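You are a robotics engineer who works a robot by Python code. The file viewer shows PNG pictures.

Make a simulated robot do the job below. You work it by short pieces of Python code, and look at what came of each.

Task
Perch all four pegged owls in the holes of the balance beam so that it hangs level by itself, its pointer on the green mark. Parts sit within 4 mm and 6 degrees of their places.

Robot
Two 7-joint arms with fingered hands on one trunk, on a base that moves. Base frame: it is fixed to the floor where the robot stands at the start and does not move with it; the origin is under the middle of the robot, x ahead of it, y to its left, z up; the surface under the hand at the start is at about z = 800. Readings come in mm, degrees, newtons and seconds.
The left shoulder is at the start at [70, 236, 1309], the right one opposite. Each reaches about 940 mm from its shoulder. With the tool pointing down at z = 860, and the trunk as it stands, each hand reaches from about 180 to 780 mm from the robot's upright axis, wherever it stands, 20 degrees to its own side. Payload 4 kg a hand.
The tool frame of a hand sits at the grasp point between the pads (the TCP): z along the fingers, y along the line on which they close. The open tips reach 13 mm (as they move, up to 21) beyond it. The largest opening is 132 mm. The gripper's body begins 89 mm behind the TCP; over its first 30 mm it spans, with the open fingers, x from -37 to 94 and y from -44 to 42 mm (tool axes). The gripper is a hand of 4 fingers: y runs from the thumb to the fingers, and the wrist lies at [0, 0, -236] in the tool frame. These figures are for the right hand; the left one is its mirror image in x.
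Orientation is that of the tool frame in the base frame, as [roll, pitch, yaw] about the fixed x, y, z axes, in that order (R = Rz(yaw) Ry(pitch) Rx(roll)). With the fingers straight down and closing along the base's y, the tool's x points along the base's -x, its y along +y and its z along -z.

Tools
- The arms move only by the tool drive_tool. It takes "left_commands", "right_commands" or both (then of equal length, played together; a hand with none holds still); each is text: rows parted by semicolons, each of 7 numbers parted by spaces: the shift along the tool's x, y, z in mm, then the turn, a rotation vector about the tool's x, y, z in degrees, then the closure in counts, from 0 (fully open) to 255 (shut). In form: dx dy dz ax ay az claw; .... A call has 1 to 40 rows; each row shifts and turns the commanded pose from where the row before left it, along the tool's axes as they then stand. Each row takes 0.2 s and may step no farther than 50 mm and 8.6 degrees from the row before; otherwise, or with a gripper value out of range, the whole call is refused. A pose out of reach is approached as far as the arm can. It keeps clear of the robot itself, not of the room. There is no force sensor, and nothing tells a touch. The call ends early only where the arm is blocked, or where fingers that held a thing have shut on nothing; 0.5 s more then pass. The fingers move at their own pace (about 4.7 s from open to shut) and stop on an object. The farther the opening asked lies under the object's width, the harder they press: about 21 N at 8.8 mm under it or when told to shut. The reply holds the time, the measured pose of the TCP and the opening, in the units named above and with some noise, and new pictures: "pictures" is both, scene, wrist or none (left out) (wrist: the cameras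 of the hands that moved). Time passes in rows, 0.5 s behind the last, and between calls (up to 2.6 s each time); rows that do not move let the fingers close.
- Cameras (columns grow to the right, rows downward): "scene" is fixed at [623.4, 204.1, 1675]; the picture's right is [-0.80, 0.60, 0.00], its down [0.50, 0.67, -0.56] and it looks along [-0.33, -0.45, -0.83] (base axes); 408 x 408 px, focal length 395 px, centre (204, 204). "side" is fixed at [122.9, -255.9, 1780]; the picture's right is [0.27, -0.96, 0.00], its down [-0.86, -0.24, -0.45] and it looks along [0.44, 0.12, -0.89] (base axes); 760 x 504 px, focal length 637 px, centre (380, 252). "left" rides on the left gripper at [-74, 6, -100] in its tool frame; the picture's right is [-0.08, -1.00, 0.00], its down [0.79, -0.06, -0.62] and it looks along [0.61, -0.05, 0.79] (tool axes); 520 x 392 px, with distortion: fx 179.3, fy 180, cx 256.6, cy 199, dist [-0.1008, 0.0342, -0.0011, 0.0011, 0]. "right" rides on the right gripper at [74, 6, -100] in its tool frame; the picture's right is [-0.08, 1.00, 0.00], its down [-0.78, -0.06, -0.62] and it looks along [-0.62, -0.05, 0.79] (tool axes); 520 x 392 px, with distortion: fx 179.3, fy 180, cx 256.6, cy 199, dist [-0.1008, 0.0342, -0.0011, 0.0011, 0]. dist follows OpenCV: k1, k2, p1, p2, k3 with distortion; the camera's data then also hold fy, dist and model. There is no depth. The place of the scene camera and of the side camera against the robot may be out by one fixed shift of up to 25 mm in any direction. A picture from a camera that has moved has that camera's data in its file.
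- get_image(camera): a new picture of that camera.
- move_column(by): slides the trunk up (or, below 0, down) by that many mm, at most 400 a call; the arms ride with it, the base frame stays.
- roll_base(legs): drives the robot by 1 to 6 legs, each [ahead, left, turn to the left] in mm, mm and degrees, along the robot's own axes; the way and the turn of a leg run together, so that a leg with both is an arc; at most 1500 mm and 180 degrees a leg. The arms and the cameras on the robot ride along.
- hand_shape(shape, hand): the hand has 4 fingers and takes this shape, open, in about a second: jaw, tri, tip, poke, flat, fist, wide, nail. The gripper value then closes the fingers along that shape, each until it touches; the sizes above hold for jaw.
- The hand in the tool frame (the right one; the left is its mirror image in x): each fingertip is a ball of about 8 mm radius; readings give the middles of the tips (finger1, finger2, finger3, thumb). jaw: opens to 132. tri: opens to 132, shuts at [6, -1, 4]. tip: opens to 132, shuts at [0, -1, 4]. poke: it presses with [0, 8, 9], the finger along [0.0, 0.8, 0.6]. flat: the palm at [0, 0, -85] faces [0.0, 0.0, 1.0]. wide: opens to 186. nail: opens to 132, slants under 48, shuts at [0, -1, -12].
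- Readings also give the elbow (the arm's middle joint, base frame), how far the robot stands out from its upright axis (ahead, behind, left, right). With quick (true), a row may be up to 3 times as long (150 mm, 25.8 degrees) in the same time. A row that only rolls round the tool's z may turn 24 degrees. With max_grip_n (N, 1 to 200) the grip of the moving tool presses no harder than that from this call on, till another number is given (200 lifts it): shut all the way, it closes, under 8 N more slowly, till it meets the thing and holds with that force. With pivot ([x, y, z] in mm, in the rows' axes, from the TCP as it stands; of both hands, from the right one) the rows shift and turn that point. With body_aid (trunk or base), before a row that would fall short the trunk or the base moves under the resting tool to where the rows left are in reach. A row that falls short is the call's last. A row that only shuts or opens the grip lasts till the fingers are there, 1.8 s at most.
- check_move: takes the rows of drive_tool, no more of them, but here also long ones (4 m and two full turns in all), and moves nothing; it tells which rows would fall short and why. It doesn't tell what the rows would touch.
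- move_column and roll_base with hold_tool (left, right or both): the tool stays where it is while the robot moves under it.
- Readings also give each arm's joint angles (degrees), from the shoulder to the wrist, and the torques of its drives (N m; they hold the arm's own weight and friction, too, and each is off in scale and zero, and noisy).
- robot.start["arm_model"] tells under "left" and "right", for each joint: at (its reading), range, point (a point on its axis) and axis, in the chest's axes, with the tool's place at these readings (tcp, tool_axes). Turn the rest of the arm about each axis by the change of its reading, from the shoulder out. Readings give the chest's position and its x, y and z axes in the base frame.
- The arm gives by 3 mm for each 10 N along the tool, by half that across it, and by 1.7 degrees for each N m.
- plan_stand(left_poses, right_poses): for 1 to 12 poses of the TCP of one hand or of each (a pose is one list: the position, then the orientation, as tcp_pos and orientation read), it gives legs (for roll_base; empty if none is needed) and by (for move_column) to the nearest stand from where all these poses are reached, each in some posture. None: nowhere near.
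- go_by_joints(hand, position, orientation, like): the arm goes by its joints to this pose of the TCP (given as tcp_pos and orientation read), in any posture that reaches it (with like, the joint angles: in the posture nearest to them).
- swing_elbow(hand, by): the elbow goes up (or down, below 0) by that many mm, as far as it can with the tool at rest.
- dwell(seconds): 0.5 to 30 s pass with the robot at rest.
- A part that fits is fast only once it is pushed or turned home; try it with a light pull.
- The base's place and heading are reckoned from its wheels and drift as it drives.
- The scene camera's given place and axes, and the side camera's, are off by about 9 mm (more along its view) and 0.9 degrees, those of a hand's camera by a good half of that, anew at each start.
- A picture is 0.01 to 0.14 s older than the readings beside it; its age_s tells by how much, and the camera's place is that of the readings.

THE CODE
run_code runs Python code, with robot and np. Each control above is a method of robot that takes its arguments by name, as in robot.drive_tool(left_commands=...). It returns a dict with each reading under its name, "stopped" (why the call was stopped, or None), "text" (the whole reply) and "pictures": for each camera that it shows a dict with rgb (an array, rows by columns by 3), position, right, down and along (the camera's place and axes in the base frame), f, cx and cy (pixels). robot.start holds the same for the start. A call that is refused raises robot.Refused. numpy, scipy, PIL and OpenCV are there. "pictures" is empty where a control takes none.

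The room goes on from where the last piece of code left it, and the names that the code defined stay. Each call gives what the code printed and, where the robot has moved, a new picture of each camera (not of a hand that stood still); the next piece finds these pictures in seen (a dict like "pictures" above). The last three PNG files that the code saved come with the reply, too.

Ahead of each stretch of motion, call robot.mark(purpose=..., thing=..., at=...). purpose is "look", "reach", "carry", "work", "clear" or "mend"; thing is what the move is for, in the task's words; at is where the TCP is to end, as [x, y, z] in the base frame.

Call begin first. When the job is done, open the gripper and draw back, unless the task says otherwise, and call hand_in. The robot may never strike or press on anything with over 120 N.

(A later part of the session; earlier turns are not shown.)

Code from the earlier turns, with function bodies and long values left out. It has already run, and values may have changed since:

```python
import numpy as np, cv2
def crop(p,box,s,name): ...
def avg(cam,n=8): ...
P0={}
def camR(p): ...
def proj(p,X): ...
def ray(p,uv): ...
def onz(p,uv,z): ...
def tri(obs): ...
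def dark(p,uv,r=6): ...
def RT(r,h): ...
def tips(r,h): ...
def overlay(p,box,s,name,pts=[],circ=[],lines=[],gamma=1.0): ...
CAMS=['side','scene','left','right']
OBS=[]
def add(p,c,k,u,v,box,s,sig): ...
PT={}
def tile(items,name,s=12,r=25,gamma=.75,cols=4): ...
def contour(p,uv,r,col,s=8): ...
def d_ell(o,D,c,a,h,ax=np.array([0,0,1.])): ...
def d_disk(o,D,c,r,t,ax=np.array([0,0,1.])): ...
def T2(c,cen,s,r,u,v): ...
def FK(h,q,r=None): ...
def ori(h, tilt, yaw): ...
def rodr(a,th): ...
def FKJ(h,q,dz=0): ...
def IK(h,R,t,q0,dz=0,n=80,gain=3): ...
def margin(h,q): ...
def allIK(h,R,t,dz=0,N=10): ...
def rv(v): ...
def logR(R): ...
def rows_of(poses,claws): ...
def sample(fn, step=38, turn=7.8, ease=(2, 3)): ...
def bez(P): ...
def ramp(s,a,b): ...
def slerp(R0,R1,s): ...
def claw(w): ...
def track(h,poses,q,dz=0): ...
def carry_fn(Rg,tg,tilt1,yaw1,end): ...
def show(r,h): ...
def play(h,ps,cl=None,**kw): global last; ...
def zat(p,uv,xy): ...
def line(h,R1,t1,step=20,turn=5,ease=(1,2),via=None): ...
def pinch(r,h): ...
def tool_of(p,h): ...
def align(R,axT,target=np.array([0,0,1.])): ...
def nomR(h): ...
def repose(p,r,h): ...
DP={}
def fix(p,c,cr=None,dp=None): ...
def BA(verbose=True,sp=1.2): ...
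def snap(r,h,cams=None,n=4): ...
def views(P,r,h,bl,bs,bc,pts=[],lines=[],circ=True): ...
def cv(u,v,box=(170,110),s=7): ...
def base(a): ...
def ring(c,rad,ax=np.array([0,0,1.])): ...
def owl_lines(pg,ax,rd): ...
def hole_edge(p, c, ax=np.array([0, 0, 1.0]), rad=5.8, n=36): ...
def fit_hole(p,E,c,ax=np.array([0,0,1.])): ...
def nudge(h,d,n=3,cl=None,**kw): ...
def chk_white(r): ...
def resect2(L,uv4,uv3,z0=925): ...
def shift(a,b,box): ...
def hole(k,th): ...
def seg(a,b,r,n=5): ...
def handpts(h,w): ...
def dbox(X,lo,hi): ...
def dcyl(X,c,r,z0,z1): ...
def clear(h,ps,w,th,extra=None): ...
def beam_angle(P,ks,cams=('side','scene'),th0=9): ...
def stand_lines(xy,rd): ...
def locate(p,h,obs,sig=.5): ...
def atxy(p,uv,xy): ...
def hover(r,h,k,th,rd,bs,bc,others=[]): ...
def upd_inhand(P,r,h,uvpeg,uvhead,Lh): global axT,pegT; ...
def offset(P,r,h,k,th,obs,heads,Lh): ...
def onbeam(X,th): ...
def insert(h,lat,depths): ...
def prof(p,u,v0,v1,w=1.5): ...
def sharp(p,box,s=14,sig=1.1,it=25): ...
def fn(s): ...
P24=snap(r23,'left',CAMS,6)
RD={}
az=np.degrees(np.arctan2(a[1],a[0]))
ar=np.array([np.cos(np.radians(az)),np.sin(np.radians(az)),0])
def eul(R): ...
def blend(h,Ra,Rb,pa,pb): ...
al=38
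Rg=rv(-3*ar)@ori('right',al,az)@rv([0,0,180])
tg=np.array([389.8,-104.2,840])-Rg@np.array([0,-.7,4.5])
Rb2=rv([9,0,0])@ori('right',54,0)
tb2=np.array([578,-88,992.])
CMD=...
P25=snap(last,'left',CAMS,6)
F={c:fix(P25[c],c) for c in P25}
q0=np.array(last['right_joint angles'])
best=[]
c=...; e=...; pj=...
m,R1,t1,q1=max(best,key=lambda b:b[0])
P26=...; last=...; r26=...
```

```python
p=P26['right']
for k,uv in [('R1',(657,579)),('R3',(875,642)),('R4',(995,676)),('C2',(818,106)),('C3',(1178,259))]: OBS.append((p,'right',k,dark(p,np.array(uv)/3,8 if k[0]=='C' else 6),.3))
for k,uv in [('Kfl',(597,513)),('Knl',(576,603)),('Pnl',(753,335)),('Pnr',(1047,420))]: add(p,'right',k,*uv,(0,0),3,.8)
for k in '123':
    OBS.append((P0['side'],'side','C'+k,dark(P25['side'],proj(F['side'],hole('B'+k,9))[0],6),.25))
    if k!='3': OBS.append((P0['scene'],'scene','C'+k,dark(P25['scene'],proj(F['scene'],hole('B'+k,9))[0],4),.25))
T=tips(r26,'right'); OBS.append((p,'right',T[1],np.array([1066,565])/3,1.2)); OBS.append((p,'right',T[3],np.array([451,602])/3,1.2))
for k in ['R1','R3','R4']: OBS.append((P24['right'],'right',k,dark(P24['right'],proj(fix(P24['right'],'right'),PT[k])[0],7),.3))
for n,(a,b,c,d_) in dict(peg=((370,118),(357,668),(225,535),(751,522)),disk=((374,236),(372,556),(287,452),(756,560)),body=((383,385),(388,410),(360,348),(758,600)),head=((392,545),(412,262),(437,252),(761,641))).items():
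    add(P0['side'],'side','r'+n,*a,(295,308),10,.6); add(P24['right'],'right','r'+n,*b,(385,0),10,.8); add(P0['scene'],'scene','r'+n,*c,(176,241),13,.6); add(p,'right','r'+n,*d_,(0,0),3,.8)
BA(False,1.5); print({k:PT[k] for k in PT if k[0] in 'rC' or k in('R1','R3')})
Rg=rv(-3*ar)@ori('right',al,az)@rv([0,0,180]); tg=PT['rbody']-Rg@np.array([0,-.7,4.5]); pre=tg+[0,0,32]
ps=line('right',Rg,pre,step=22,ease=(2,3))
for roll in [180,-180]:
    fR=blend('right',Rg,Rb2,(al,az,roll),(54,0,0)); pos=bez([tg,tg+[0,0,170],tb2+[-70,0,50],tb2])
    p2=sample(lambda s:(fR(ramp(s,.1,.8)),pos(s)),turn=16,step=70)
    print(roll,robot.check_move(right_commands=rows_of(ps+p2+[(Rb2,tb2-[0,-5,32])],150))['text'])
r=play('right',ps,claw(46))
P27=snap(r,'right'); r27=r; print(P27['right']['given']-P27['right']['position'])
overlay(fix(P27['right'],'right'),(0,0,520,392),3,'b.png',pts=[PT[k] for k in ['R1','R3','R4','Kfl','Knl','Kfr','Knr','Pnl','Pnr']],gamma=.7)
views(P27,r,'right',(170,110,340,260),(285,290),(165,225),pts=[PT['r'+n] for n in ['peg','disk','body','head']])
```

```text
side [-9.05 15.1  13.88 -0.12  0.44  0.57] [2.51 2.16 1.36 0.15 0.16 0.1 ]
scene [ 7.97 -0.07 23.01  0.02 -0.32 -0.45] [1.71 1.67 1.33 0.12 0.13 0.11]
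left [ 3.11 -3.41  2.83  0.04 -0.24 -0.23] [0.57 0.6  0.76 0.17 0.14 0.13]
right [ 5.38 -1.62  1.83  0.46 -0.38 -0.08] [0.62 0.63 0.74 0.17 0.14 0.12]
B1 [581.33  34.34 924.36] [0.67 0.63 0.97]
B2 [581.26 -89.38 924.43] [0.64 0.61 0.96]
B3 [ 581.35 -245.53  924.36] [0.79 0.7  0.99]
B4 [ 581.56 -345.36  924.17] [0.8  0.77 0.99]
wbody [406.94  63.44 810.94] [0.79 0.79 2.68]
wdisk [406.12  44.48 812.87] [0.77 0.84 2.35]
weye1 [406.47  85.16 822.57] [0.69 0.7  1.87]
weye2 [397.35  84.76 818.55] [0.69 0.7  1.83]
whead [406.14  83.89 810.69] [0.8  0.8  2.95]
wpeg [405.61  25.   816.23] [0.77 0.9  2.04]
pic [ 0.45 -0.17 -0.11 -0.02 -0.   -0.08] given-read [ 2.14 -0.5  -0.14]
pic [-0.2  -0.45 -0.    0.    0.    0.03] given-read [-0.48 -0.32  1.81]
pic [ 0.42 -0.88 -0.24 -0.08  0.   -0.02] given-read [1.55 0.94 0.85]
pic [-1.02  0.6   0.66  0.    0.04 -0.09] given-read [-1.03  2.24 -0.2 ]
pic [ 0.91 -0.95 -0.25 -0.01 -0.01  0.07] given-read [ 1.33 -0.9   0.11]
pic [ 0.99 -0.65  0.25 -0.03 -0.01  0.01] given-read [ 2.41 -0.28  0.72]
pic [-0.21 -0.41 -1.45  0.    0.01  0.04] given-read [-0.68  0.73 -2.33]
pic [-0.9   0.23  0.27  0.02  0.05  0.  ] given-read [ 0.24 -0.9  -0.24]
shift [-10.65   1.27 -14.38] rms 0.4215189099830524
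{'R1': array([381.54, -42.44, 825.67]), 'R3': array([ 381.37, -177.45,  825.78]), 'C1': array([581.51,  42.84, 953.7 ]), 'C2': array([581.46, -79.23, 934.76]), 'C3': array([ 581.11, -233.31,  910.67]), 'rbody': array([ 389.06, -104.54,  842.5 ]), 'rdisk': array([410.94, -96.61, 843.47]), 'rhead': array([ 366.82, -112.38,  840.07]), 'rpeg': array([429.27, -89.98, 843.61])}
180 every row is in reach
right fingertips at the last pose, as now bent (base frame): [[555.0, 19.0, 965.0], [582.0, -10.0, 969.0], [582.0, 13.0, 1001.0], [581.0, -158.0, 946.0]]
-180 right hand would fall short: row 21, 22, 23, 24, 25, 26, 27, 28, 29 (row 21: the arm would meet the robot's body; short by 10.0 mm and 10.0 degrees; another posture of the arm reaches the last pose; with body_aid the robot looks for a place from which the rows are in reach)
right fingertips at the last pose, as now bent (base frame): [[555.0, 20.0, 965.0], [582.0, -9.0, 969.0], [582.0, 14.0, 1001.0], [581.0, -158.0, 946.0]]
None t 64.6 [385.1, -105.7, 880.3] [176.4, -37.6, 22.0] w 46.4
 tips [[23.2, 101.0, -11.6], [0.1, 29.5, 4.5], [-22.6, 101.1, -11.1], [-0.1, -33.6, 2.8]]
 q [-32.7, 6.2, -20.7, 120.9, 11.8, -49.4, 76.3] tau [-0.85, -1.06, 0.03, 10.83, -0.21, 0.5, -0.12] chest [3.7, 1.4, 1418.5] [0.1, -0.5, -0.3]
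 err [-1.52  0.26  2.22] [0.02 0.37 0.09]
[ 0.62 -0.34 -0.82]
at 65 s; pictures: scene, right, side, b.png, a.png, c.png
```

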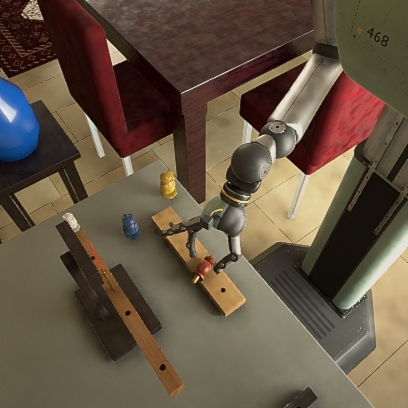

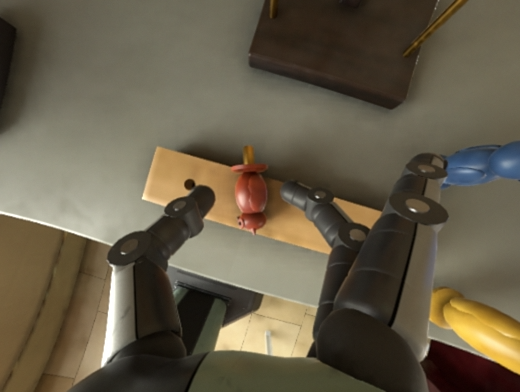

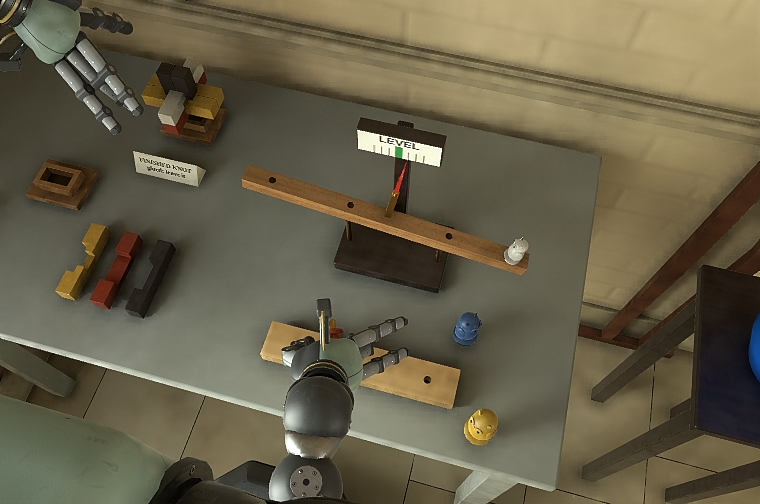

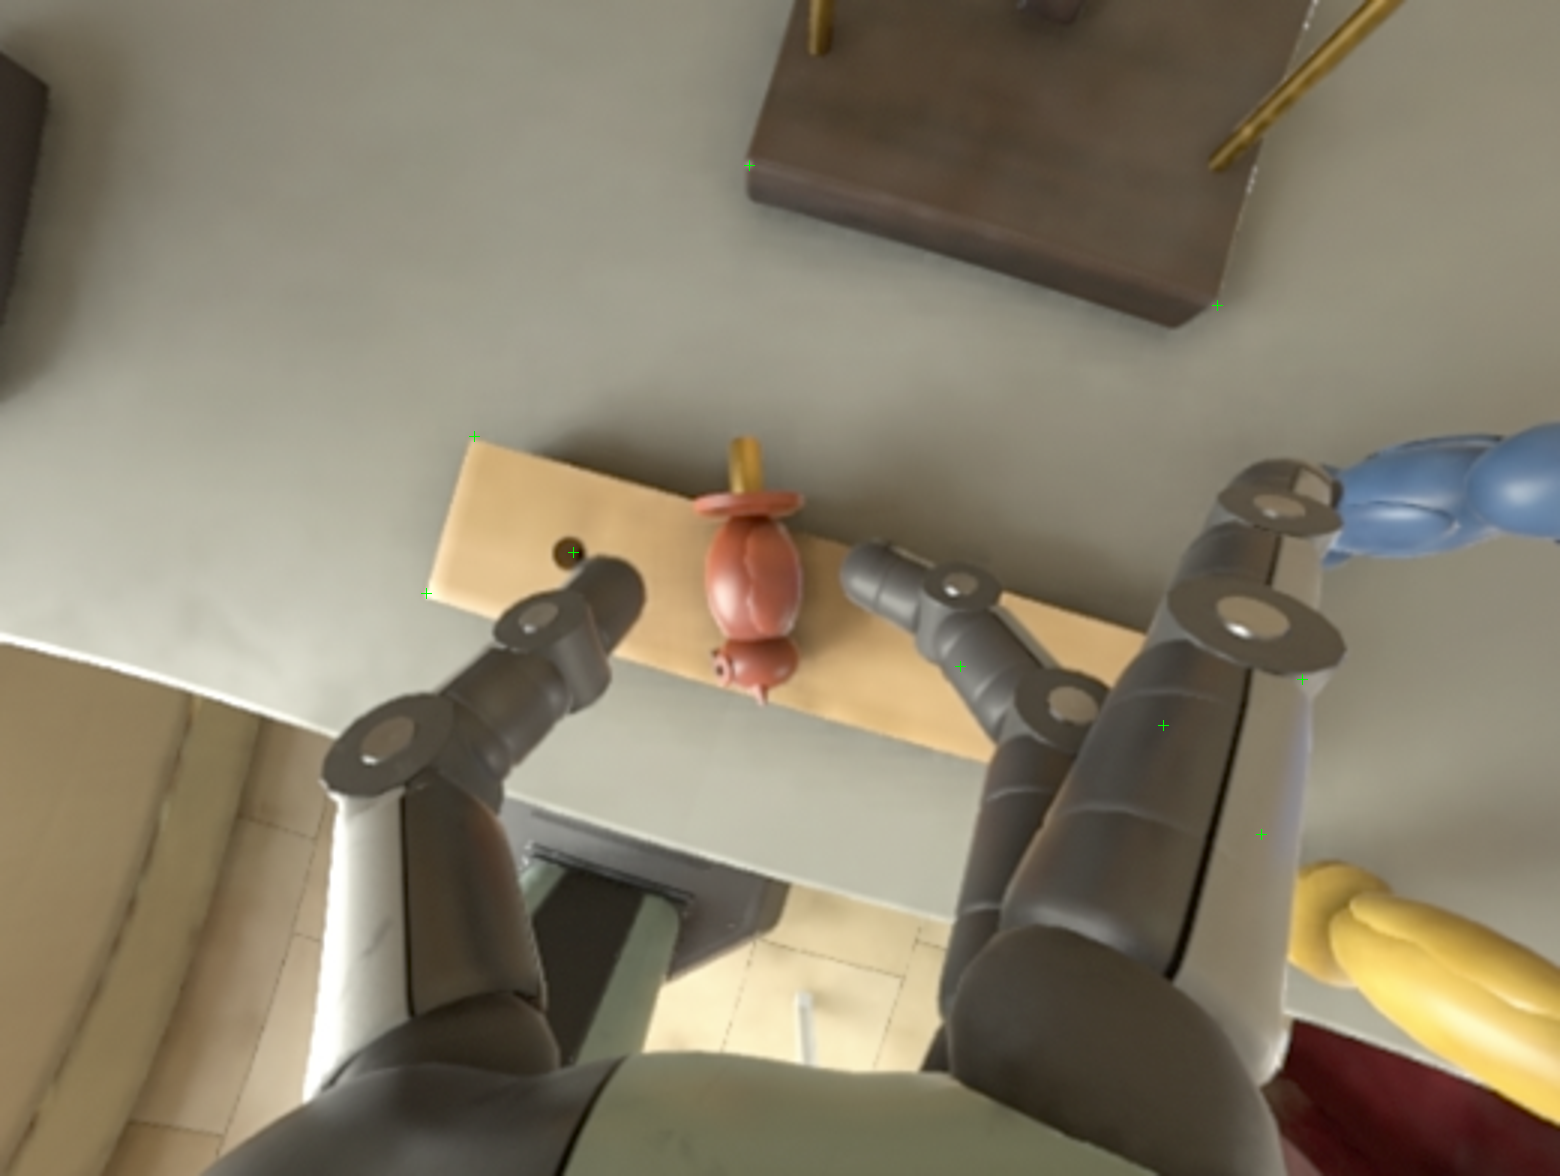

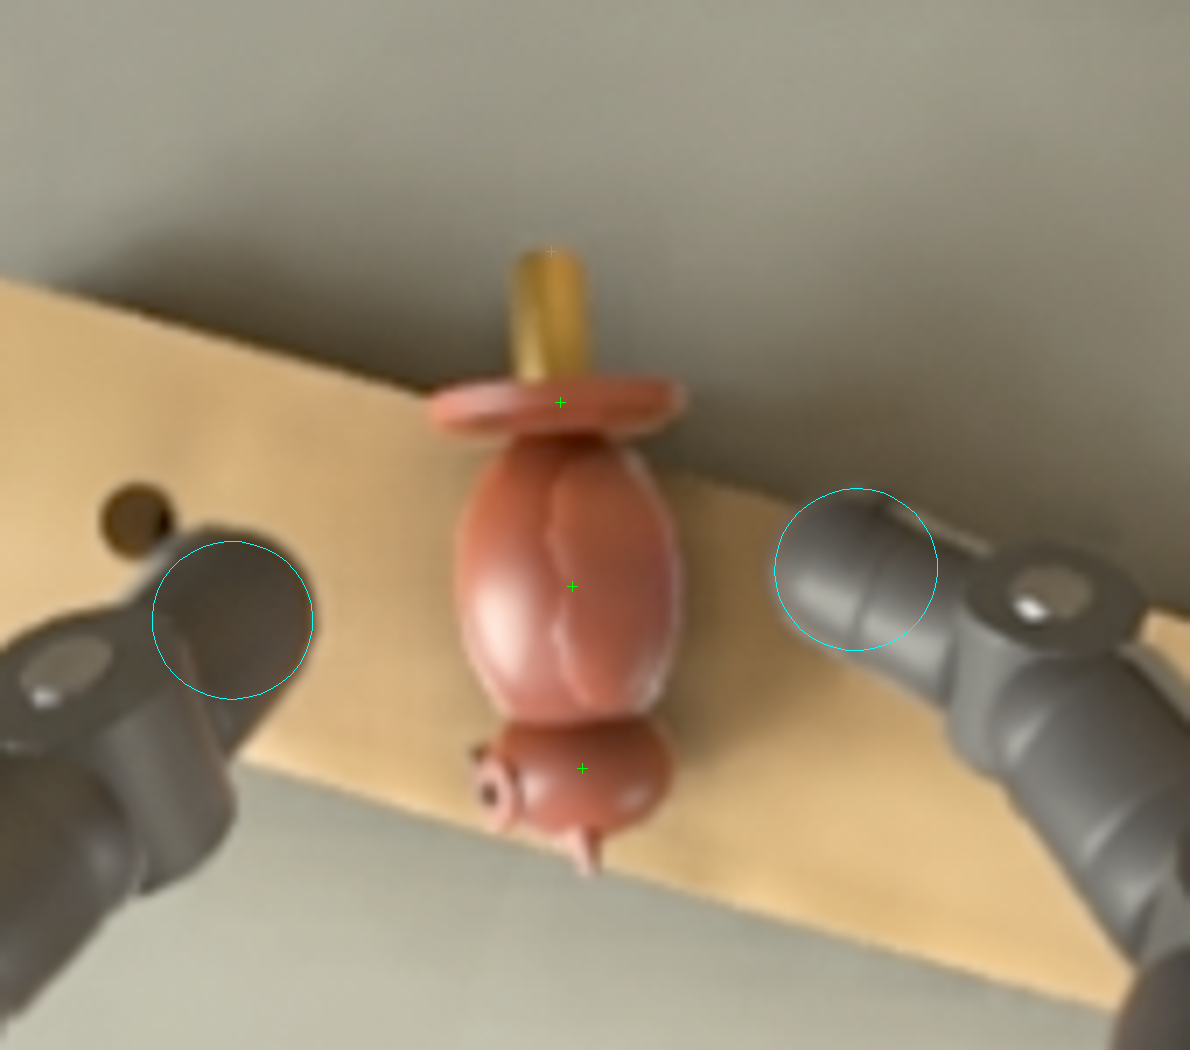

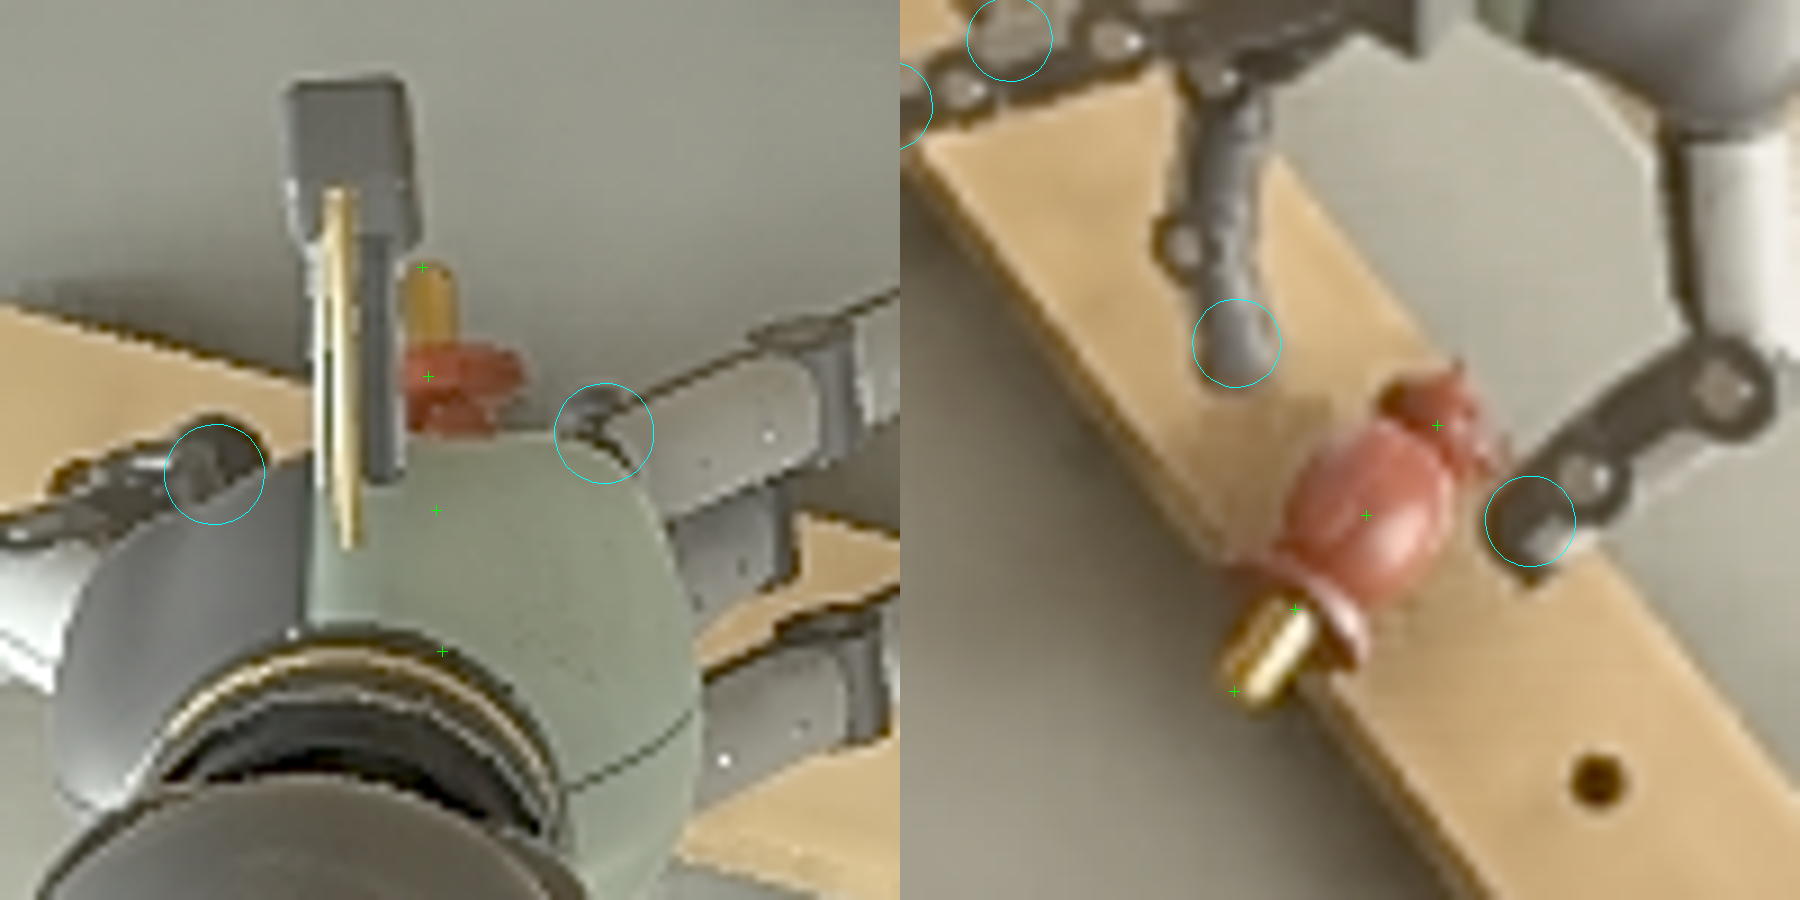

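```python
p=P27['right']
for k,uv in [('Kfl',(473,438)),('Knl',(425,597)),('Pnl',(748,164)),('Pnr',(1218,304))]: add(p,'right',k,*uv,(0,0),3,.7)
add(p,'right','R1',138,522,(170,110),7,.3)
for n,uv in dict(peg=(547,248),disk=(555,406),body=(569,584),head=(579,770)).items(): add(p,'right','r'+n,*uv,(170,110),7,.5)
T=tips(r27,'right'); OBS.append((p,'right',T[1],cv(855,573),1)); OBS.append((p,'right',T[3],cv(230,617),1))
BA(False,1.5); print({k:PT[k] for k in PT if k[0] in 'rC' or k in('R1','R3')})
off=DP[id(p)][:3]
a=(PT['rhead']-PT['rpeg']); a/=np.linalg.norm(a); neck=PT['rhead']-7.8*a; neck[2]=(neck[2]+839.4)/2; print(neck,a)
Rg=rv(-6*ar)@ori('right',al,az)@rv([0,0,180]); print(Rg[:,1])
err=RT(r27,'right')[1]+off-CMD['right'][1]; print('true err',err)
tg=neck-Rg@np.array([0,-1.2,4.2])-err*np.array([.5,.5,.6])
r=play('right',line('right',Rg,tg,step=12,ease=(1,3)),claw(38))
P28=snap(r,'right'); r28=r; print(P28['right']['given']-P28['right']['position'],pinch(r,'right'))
views(P28,r,'right',(170,110,340,260),(285,300),(165,225),pts=[PT['r'+n] for n in ['peg','disk','body','head']]+[PT['R1']])
overlay(fix(P28['right'],'right'),(0,0,520,392),3,'b.png',pts=[PT[k] for k in ['R1','Kfl','Knl','Pnl','Pnr']],gamma=.7)
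```

```text
side [-8.75 15.05 14.03 -0.13  0.41  0.57] [2.47 2.11 1.35 0.14 0.16 0.1 ]
scene [ 7.85  0.   23.04  0.03 -0.31 -0.46] [1.68 1.67 1.33 0.12 0.13 0.1 ]
left [ 3.14 -3.38  2.73  0.04 -0.25 -0.23] [0.56 0.6  0.75 0.17 0.14 0.13]
right [ 5.45 -1.55  2.07  0.5  -0.36 -0.06] [0.48 0.51 0.66 0.16 0.12 0.12]
B1 [581.23  34.39 924.51] [0.65 0.61 0.92]
B2 [581.16 -89.31 924.57] [0.62 0.59 0.92]
B3 [ 581.23 -245.42  924.52] [0.76 0.67 0.95]
B4 [ 581.45 -345.2   924.31] [0.77 0.74 0.95]
wbody [406.85  63.48 811.22] [0.76 0.78 2.65]
wdisk [406.02  44.52 813.15] [0.75 0.83 2.32]
weye1 [406.37  85.18 822.84] [0.66 0.68 1.83]
weye2 [397.26  84.79 818.83] [0.66 0.68 1.79]
whead [406.05  83.92 810.97] [0.78 0.79 2.92]
wpeg [405.51  25.05 816.51] [0.74 0.89 2.01]
pic [ 0.47 -0.19 -0.05 -0.02 -0.01 -0.07] given-read [ 2.14 -0.5  -0.14]
pic [-0.29 -0.41  0.02  0.    0.01  0.04] given-read [-0.48 -0.32  1.81]
pic [ 0.41 -0.86 -0.21 -0.08  0.01 -0.01] given-read [1.55 0.94 0.85]
pic [-1.11  0.62  0.75  0.    0.03 -0.09] given-read [-1.03  2.24 -0.2 ]
pic [ 0.83 -0.96 -0.12 -0.01 -0.02  0.06] given-read [ 1.33 -0.9   0.11]
pic [ 0.93 -0.7   0.39 -0.03 -0.01  0.01] given-read [ 2.41 -0.28  0.72]
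pic [-0.37 -0.24 -1.14  0.01  0.02  0.05] given-read [-0.68  0.73 -2.33]
pic [-0.86  0.16  0.32  0.03  0.05  0.01] given-read [ 0.24 -0.9  -0.24]
pic [ 0.35 -0.26 -0.76  0.01 -0.01 -0.04] given-read [ 0.62 -0.34 -0.82]
shift [-10.52   1.14 -14.47] rms 0.4262346358372963
out right Pnr [1.09 1.64]
{'R1': array([381.43, -42.31, 825.96]), 'R3': array([ 381.31, -177.33,  826.02]), 'C1': array([581.42,  42.88, 953.85]), 'C2': array([581.36, -79.16, 934.89]), 'C3': array([ 580.92, -233.2 ,  910.94]), 'rbody': array([ 389.39, -104.47,  842.91]), 'rdisk': array([410.74, -96.52, 843.59]), 'rhead': array([ 366.96, -112.29,  840.33]), 'rpeg': array([429.43, -89.92, 844.28])}
[ 374.29 -109.67  840.1 ] [-0.94 -0.34 -0.06]
[ 0.34 -0.94  0.1 ]
true err [-1.17 -0.01  1.46]
None t 66.2 [373.8, -109.8, 843.4] [172.8, -37.9, 24.2] w 36.6
 tips [[23.5, 98.6, -8.7], [-0.8, 27.4, 5.9], [-22.5, 98.8, -8.7], [-0.1, -28.9, 4.1]]
 q [-33.9, 6.5, -21.9, 115.3, 14.9, -41.6, 73.7] tau [-0.82, -0.81, 0.45, 9.18, -0.22, 0.33, -0.05] chest [3.3, 1.3, 1418.5] [0.1, -0.5, -0.3]
 err [1.07 1.53 0.76] [ 0.35 -0.    0.08]
[-0.95  0.23  0.66] [ 376.26 -108.57  839.14]
at 66 s; pictures: scene, right, side, a.png, c.png, b.png
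```

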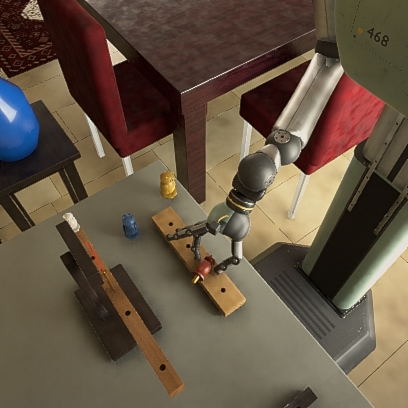

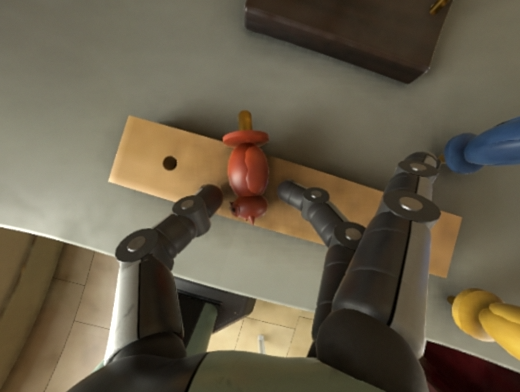

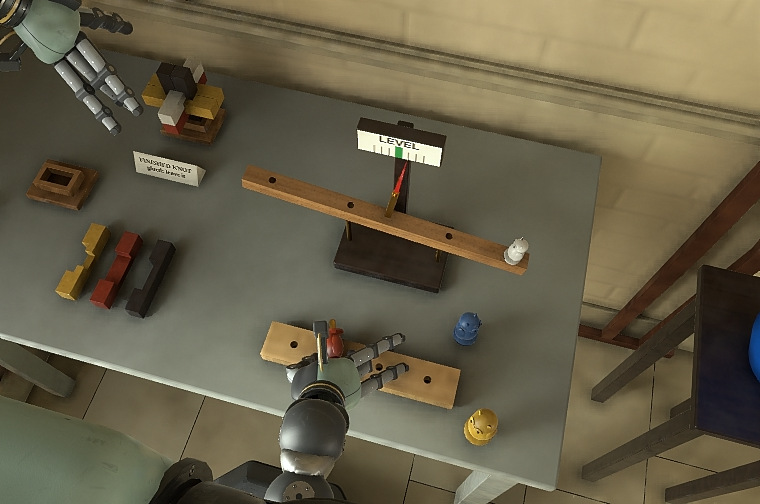

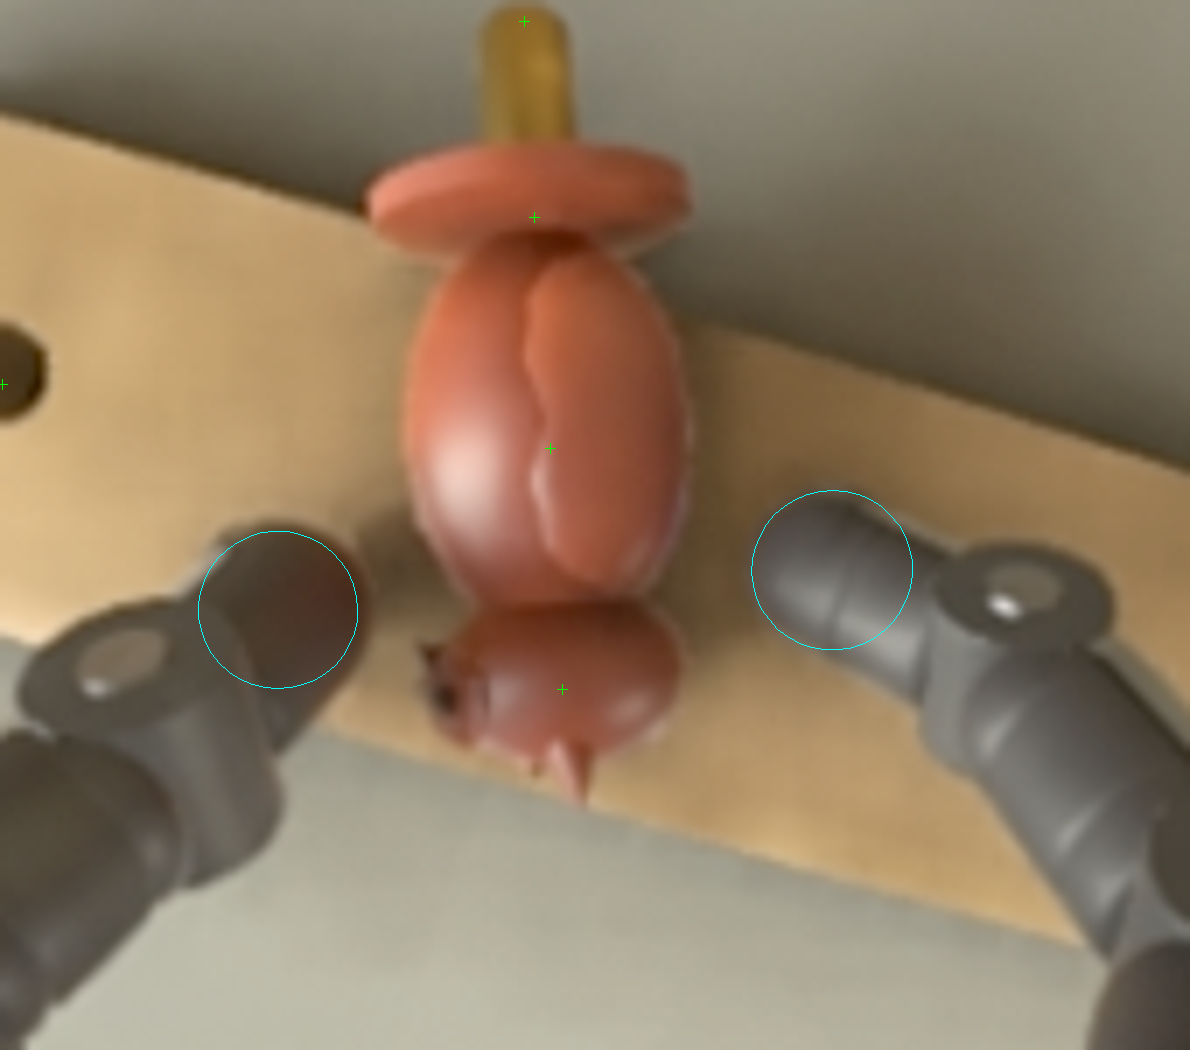

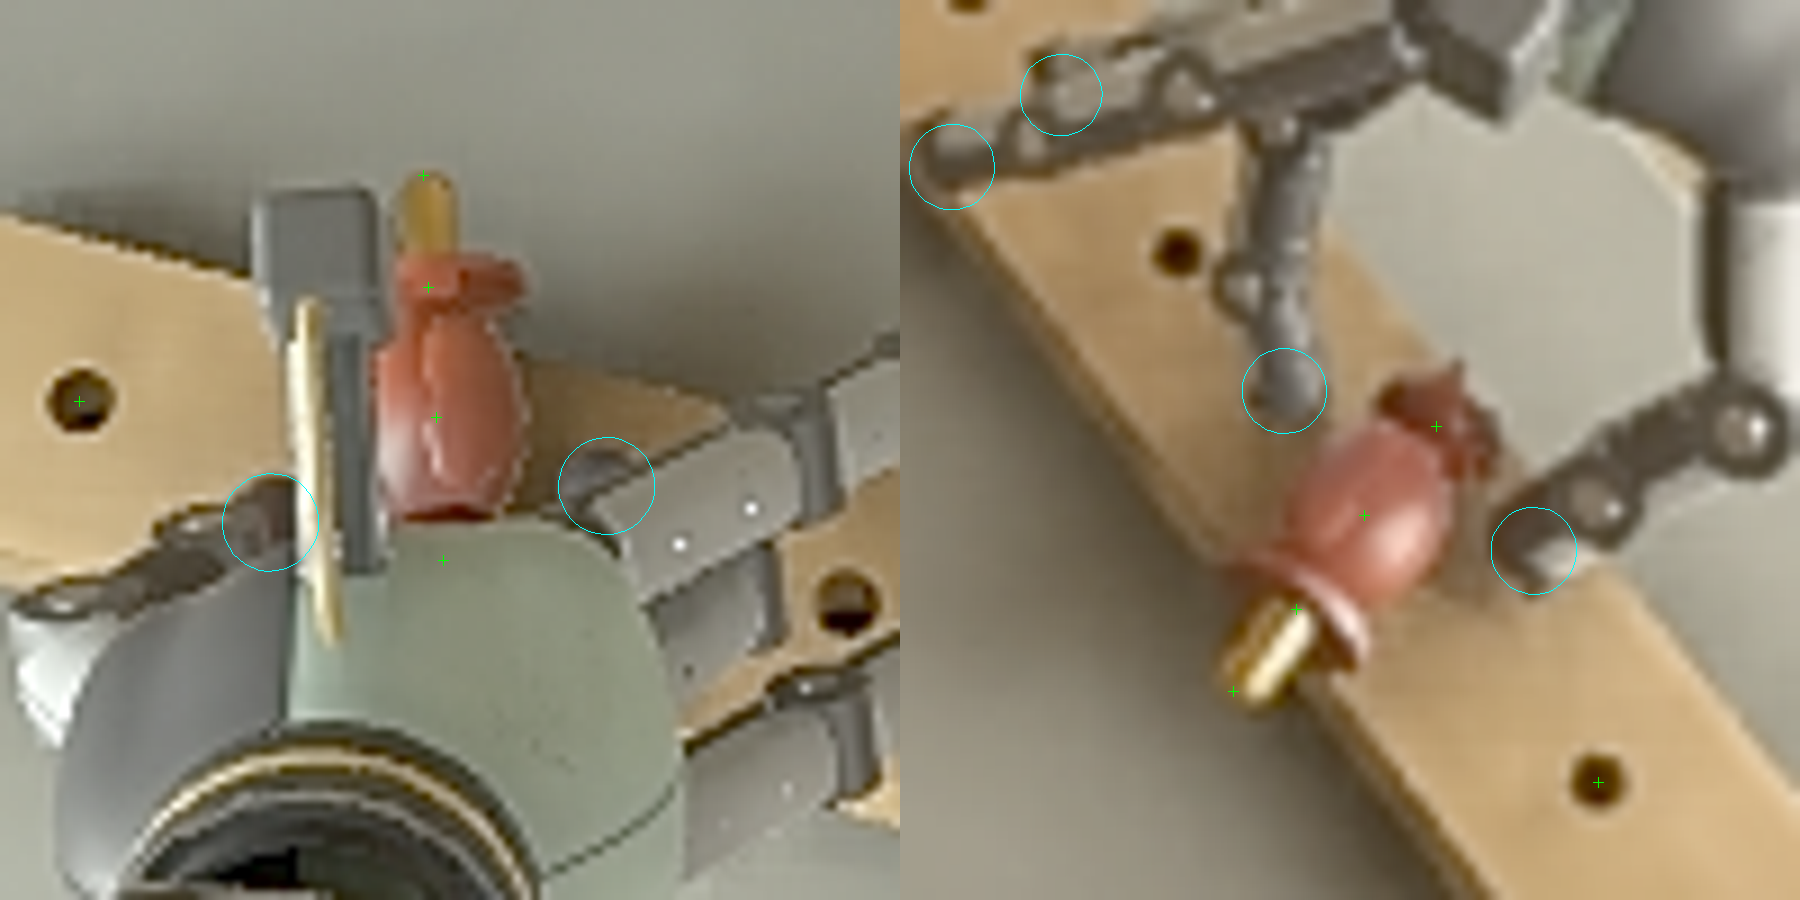

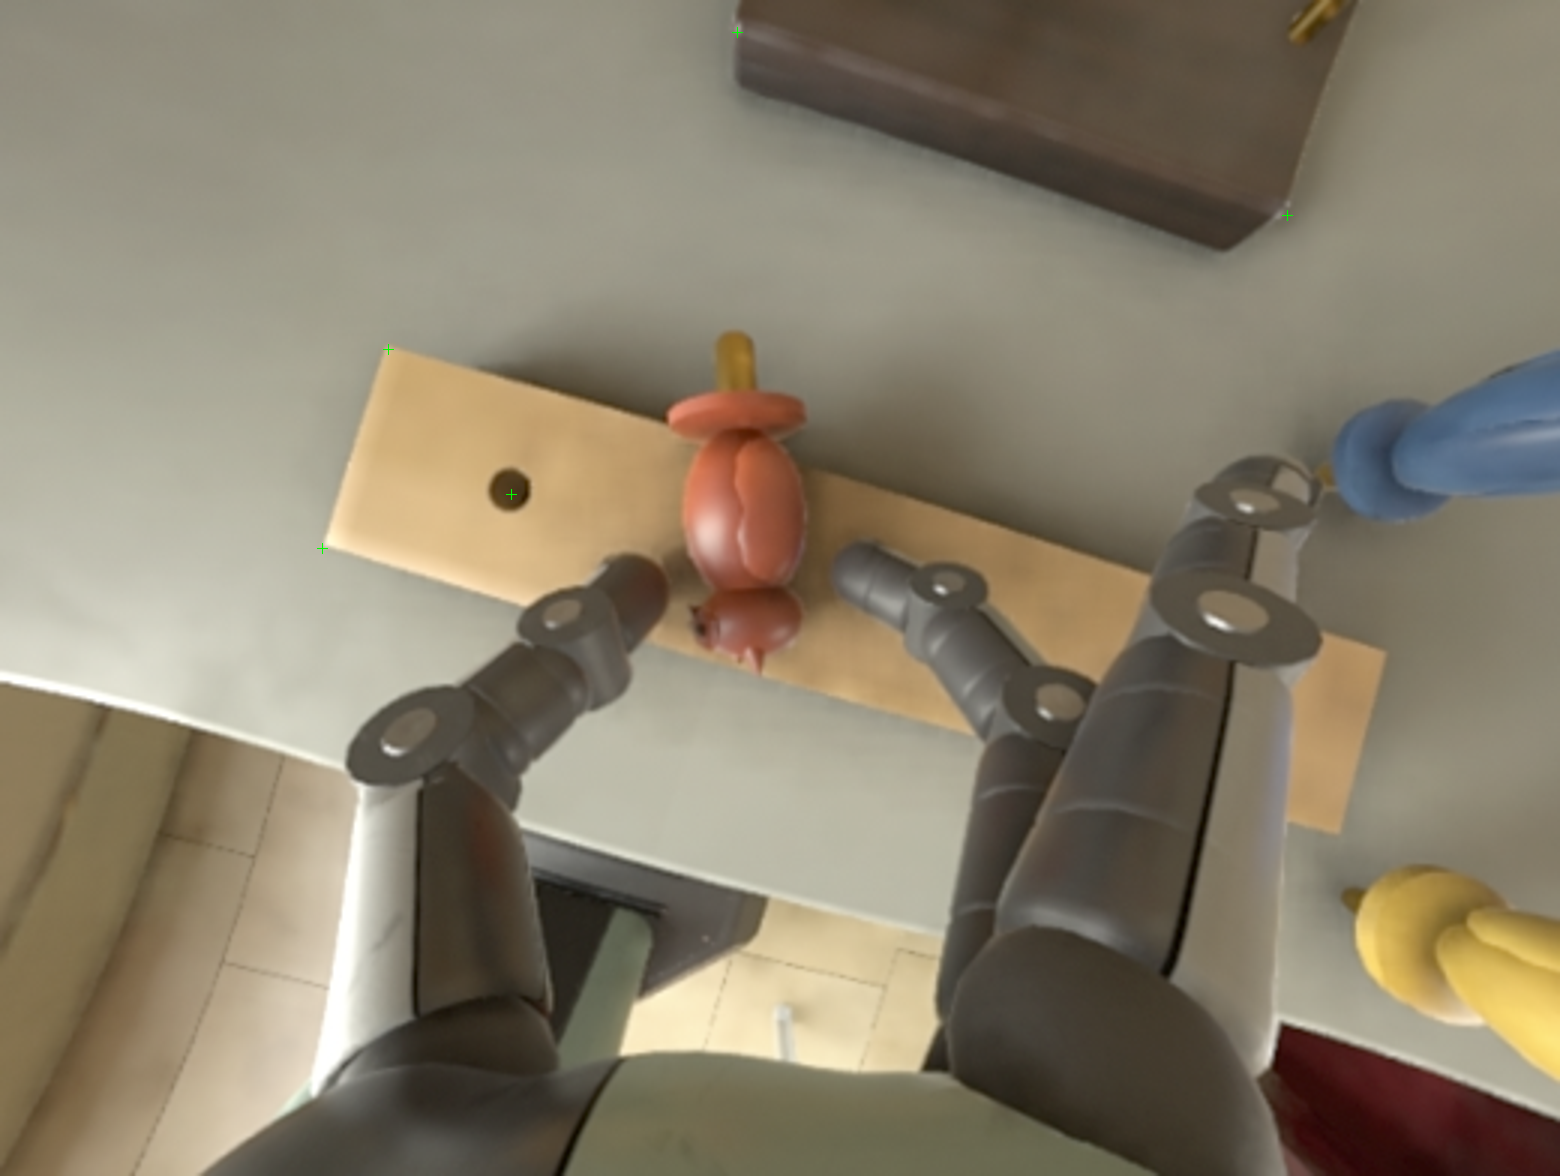

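```python
p=P28['right']; c3=lambda u,v:np.array([u,v])/3
ob=[('R1',dark(p,c3(510,489),11),.3),('Kfl',c3(388,345),.8),('Knl',c3(321,547),.8),('Kfr',c3(1387,653),1),('Knr',c3(1340,833),1.5),('Pnr',c3(1287,208),1),('rdisk',cv(530,203),.7),('rhead',cv(562,680),.7)]
for k,uv,s in ob: OBS.append((p,'right',k,uv,s))
off=locate(p,'right',[(PT[k],uv,s) for k,uv,s in ob]); pz=pinch(r28,'right')+off; print(pz,neck)
Ra,ta=CMD['right']; tb=ta+[0,0,np.clip(neck[2]-.2-pz[2],-1.5,1.5)]
r=play('right',[CMD['right'],(Ra,tb),(Ra,tb),(Ra,tb)],255,max_grip_n=7)
P29=snap(r,'right'); r29=r
views(P29,r,'right',(170,100,340,250),(285,300),(165,225),pts=[PT['r'+n] for n in ['peg','disk','body','head']]+[PT['R1']])
```

```text
pose offset [-0.88 -0.46  0.47 -0.12  0.12 -0.01] res [-0.1  0.2 -0.3  0.1  0.4 -1.3  1.  -0.9  2.   0.6 -0.6  1.5  0.2  0.7 -0.6 -0.7]
[ 375.38 -109.03  839.6 ] [ 374.29 -109.67  840.1 ]
None t 68.3 [372.4, -110.4, 842.6] [172.7, -37.8, 24.2] w 16.8
 tips [[23.3, 85.4, 0.6], [-0.3, 14.6, 5.2], [-23.7, 88.7, -0.5], [0.8, -19.2, 2.8]]
 q [-33.9, 6.4, -22.0, 115.1, 15.1, -41.5, 73.5] tau [-1.0, -0.6, -0.06, 10.56, -0.22, 0.65, -0.09] chest [3.6, 1.3, 1418.5] [0.1, -0.5, -0.3]
 err [-0.33  0.93 -0.34] [0.23 0.06 0.02]
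at 68 s; pictures: scene, right, side, a.png, c.png
```

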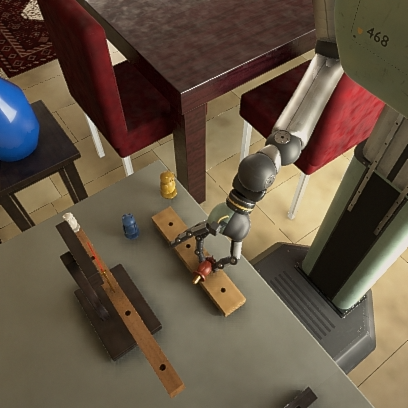

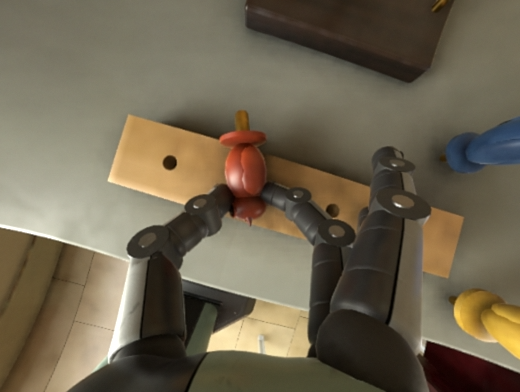

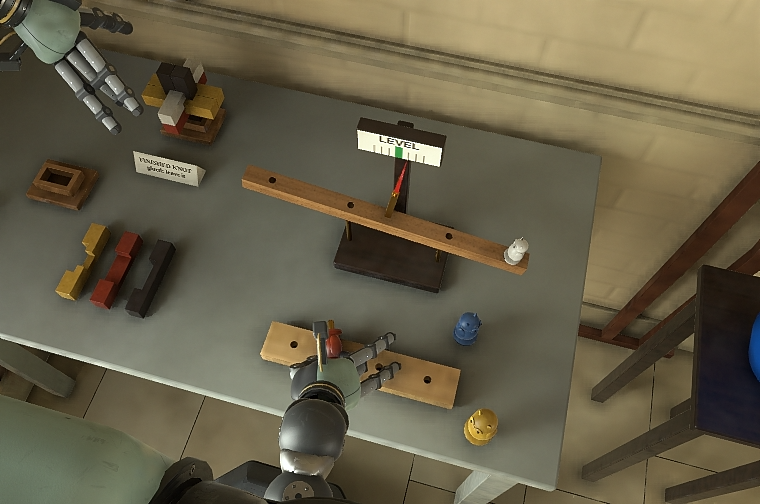

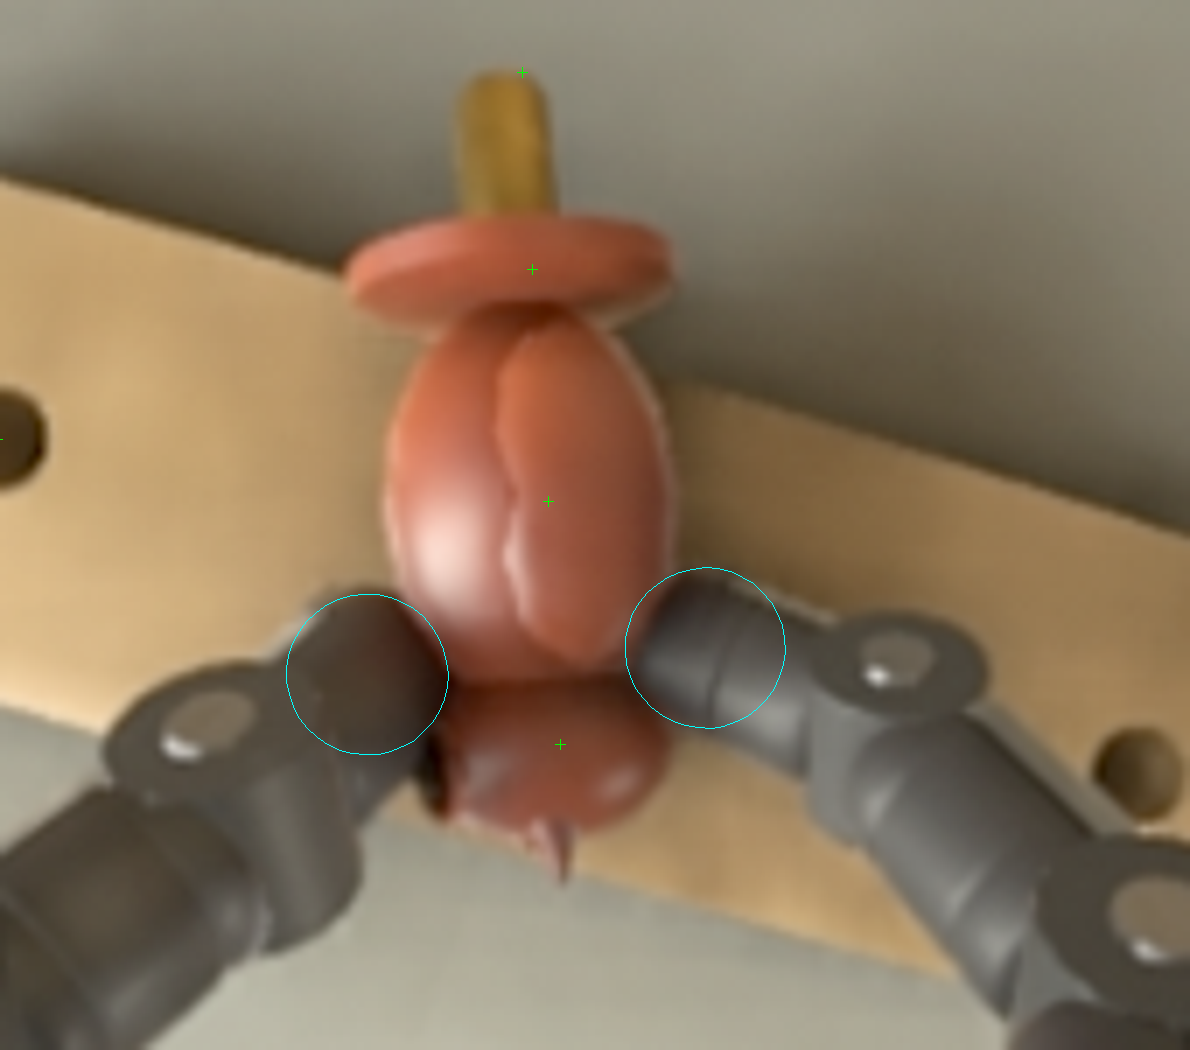

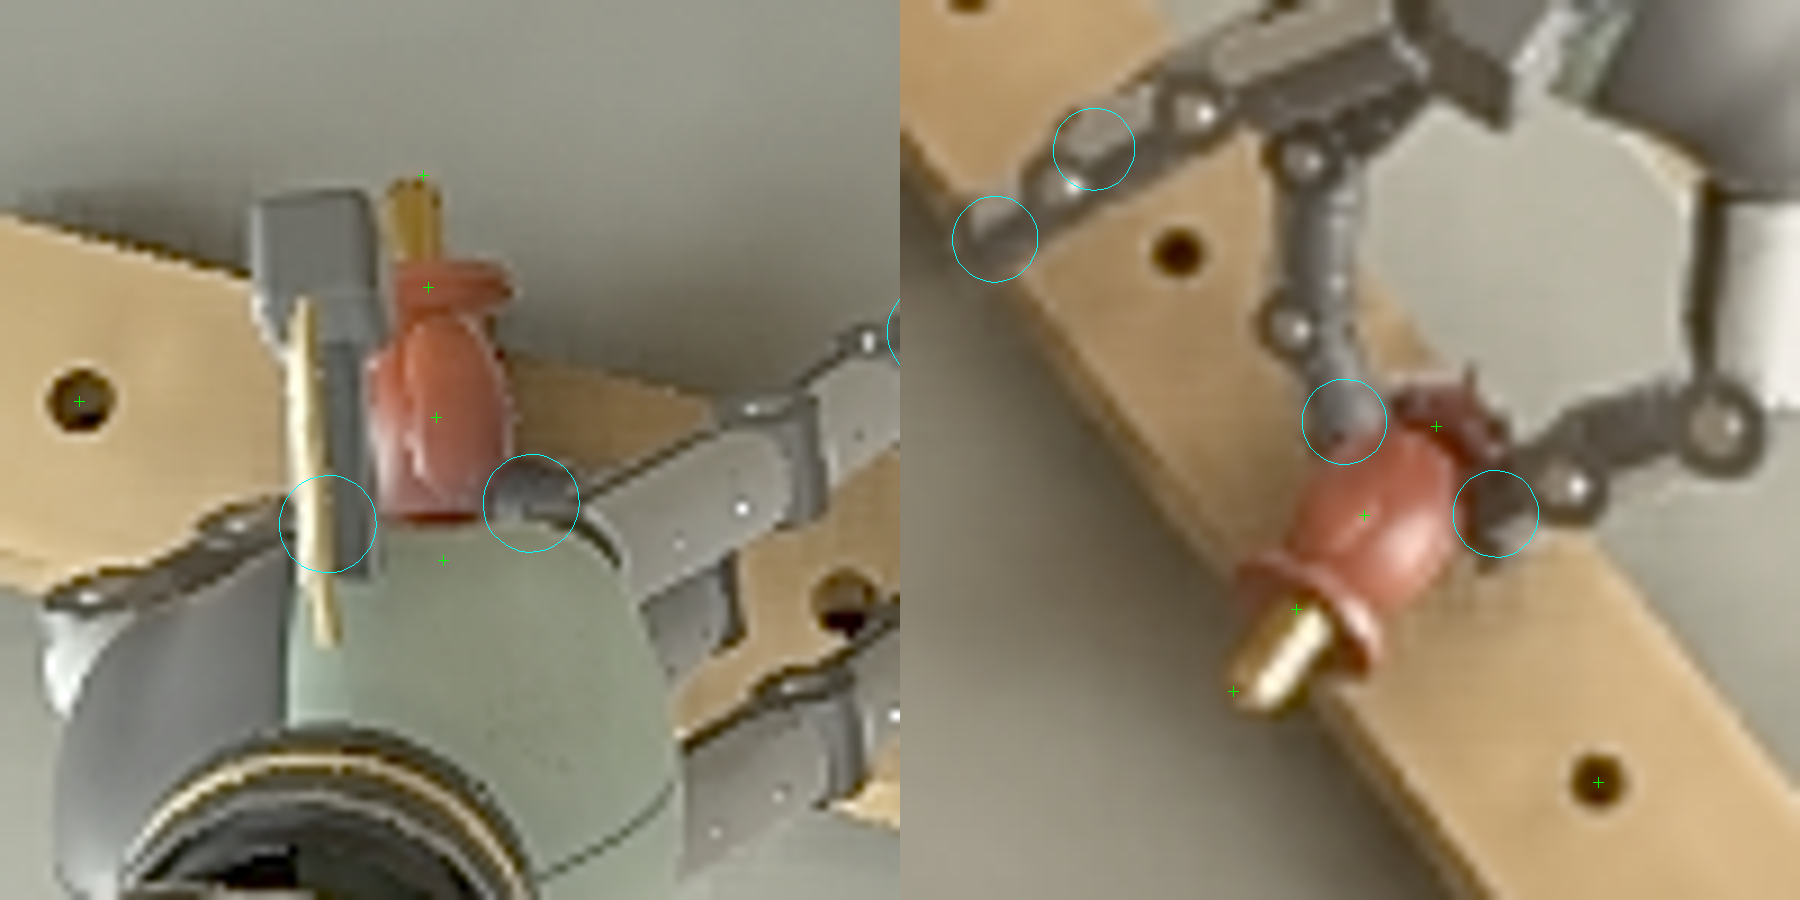

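```python
robot.mark(purpose='carry',thing='red owl',at=[578,-85,977])
Ra,ta=CMD['right']
r=play('right',[CMD['right']]+[(Ra,ta+[z*.1,0,z]) for z in [3,9,17,26,35,43,48]],255)
P30=snap(r,'right',CAMS); r30=r; repose(P30['left'],r,'left')
views(P30,r,'right',(170,100,340,250),(285,285),(165,230))
overlay(P30['left'],(40,70,120,150),10,'b.png',gamma=.7)
```

```text
None t 70.1 [376.6, -111.8, 892.0] [172.7, -37.8, 24.2] w 16.5
 tips [[22.8, 77.2, 4.8], [-0.3, 14.6, 5.2], [-23.7, 78.3, 3.8], [0.8, -19.2, 2.8]]
 q [-34.7, 6.1, -22.8, 123.5, 18.8, -48.7, 69.0] tau [-1.03, -1.1, -0.18, 10.56, -0.24, 0.83, -0.14] chest [3.7, 1.4, 1418.5] [0.1, -0.5, -0.3]
 err [-0.93 -0.47  1.06] [0.23 0.06 0.02]
at 70 s; pictures: scene, right, side, a.png, c.png, b.png
```

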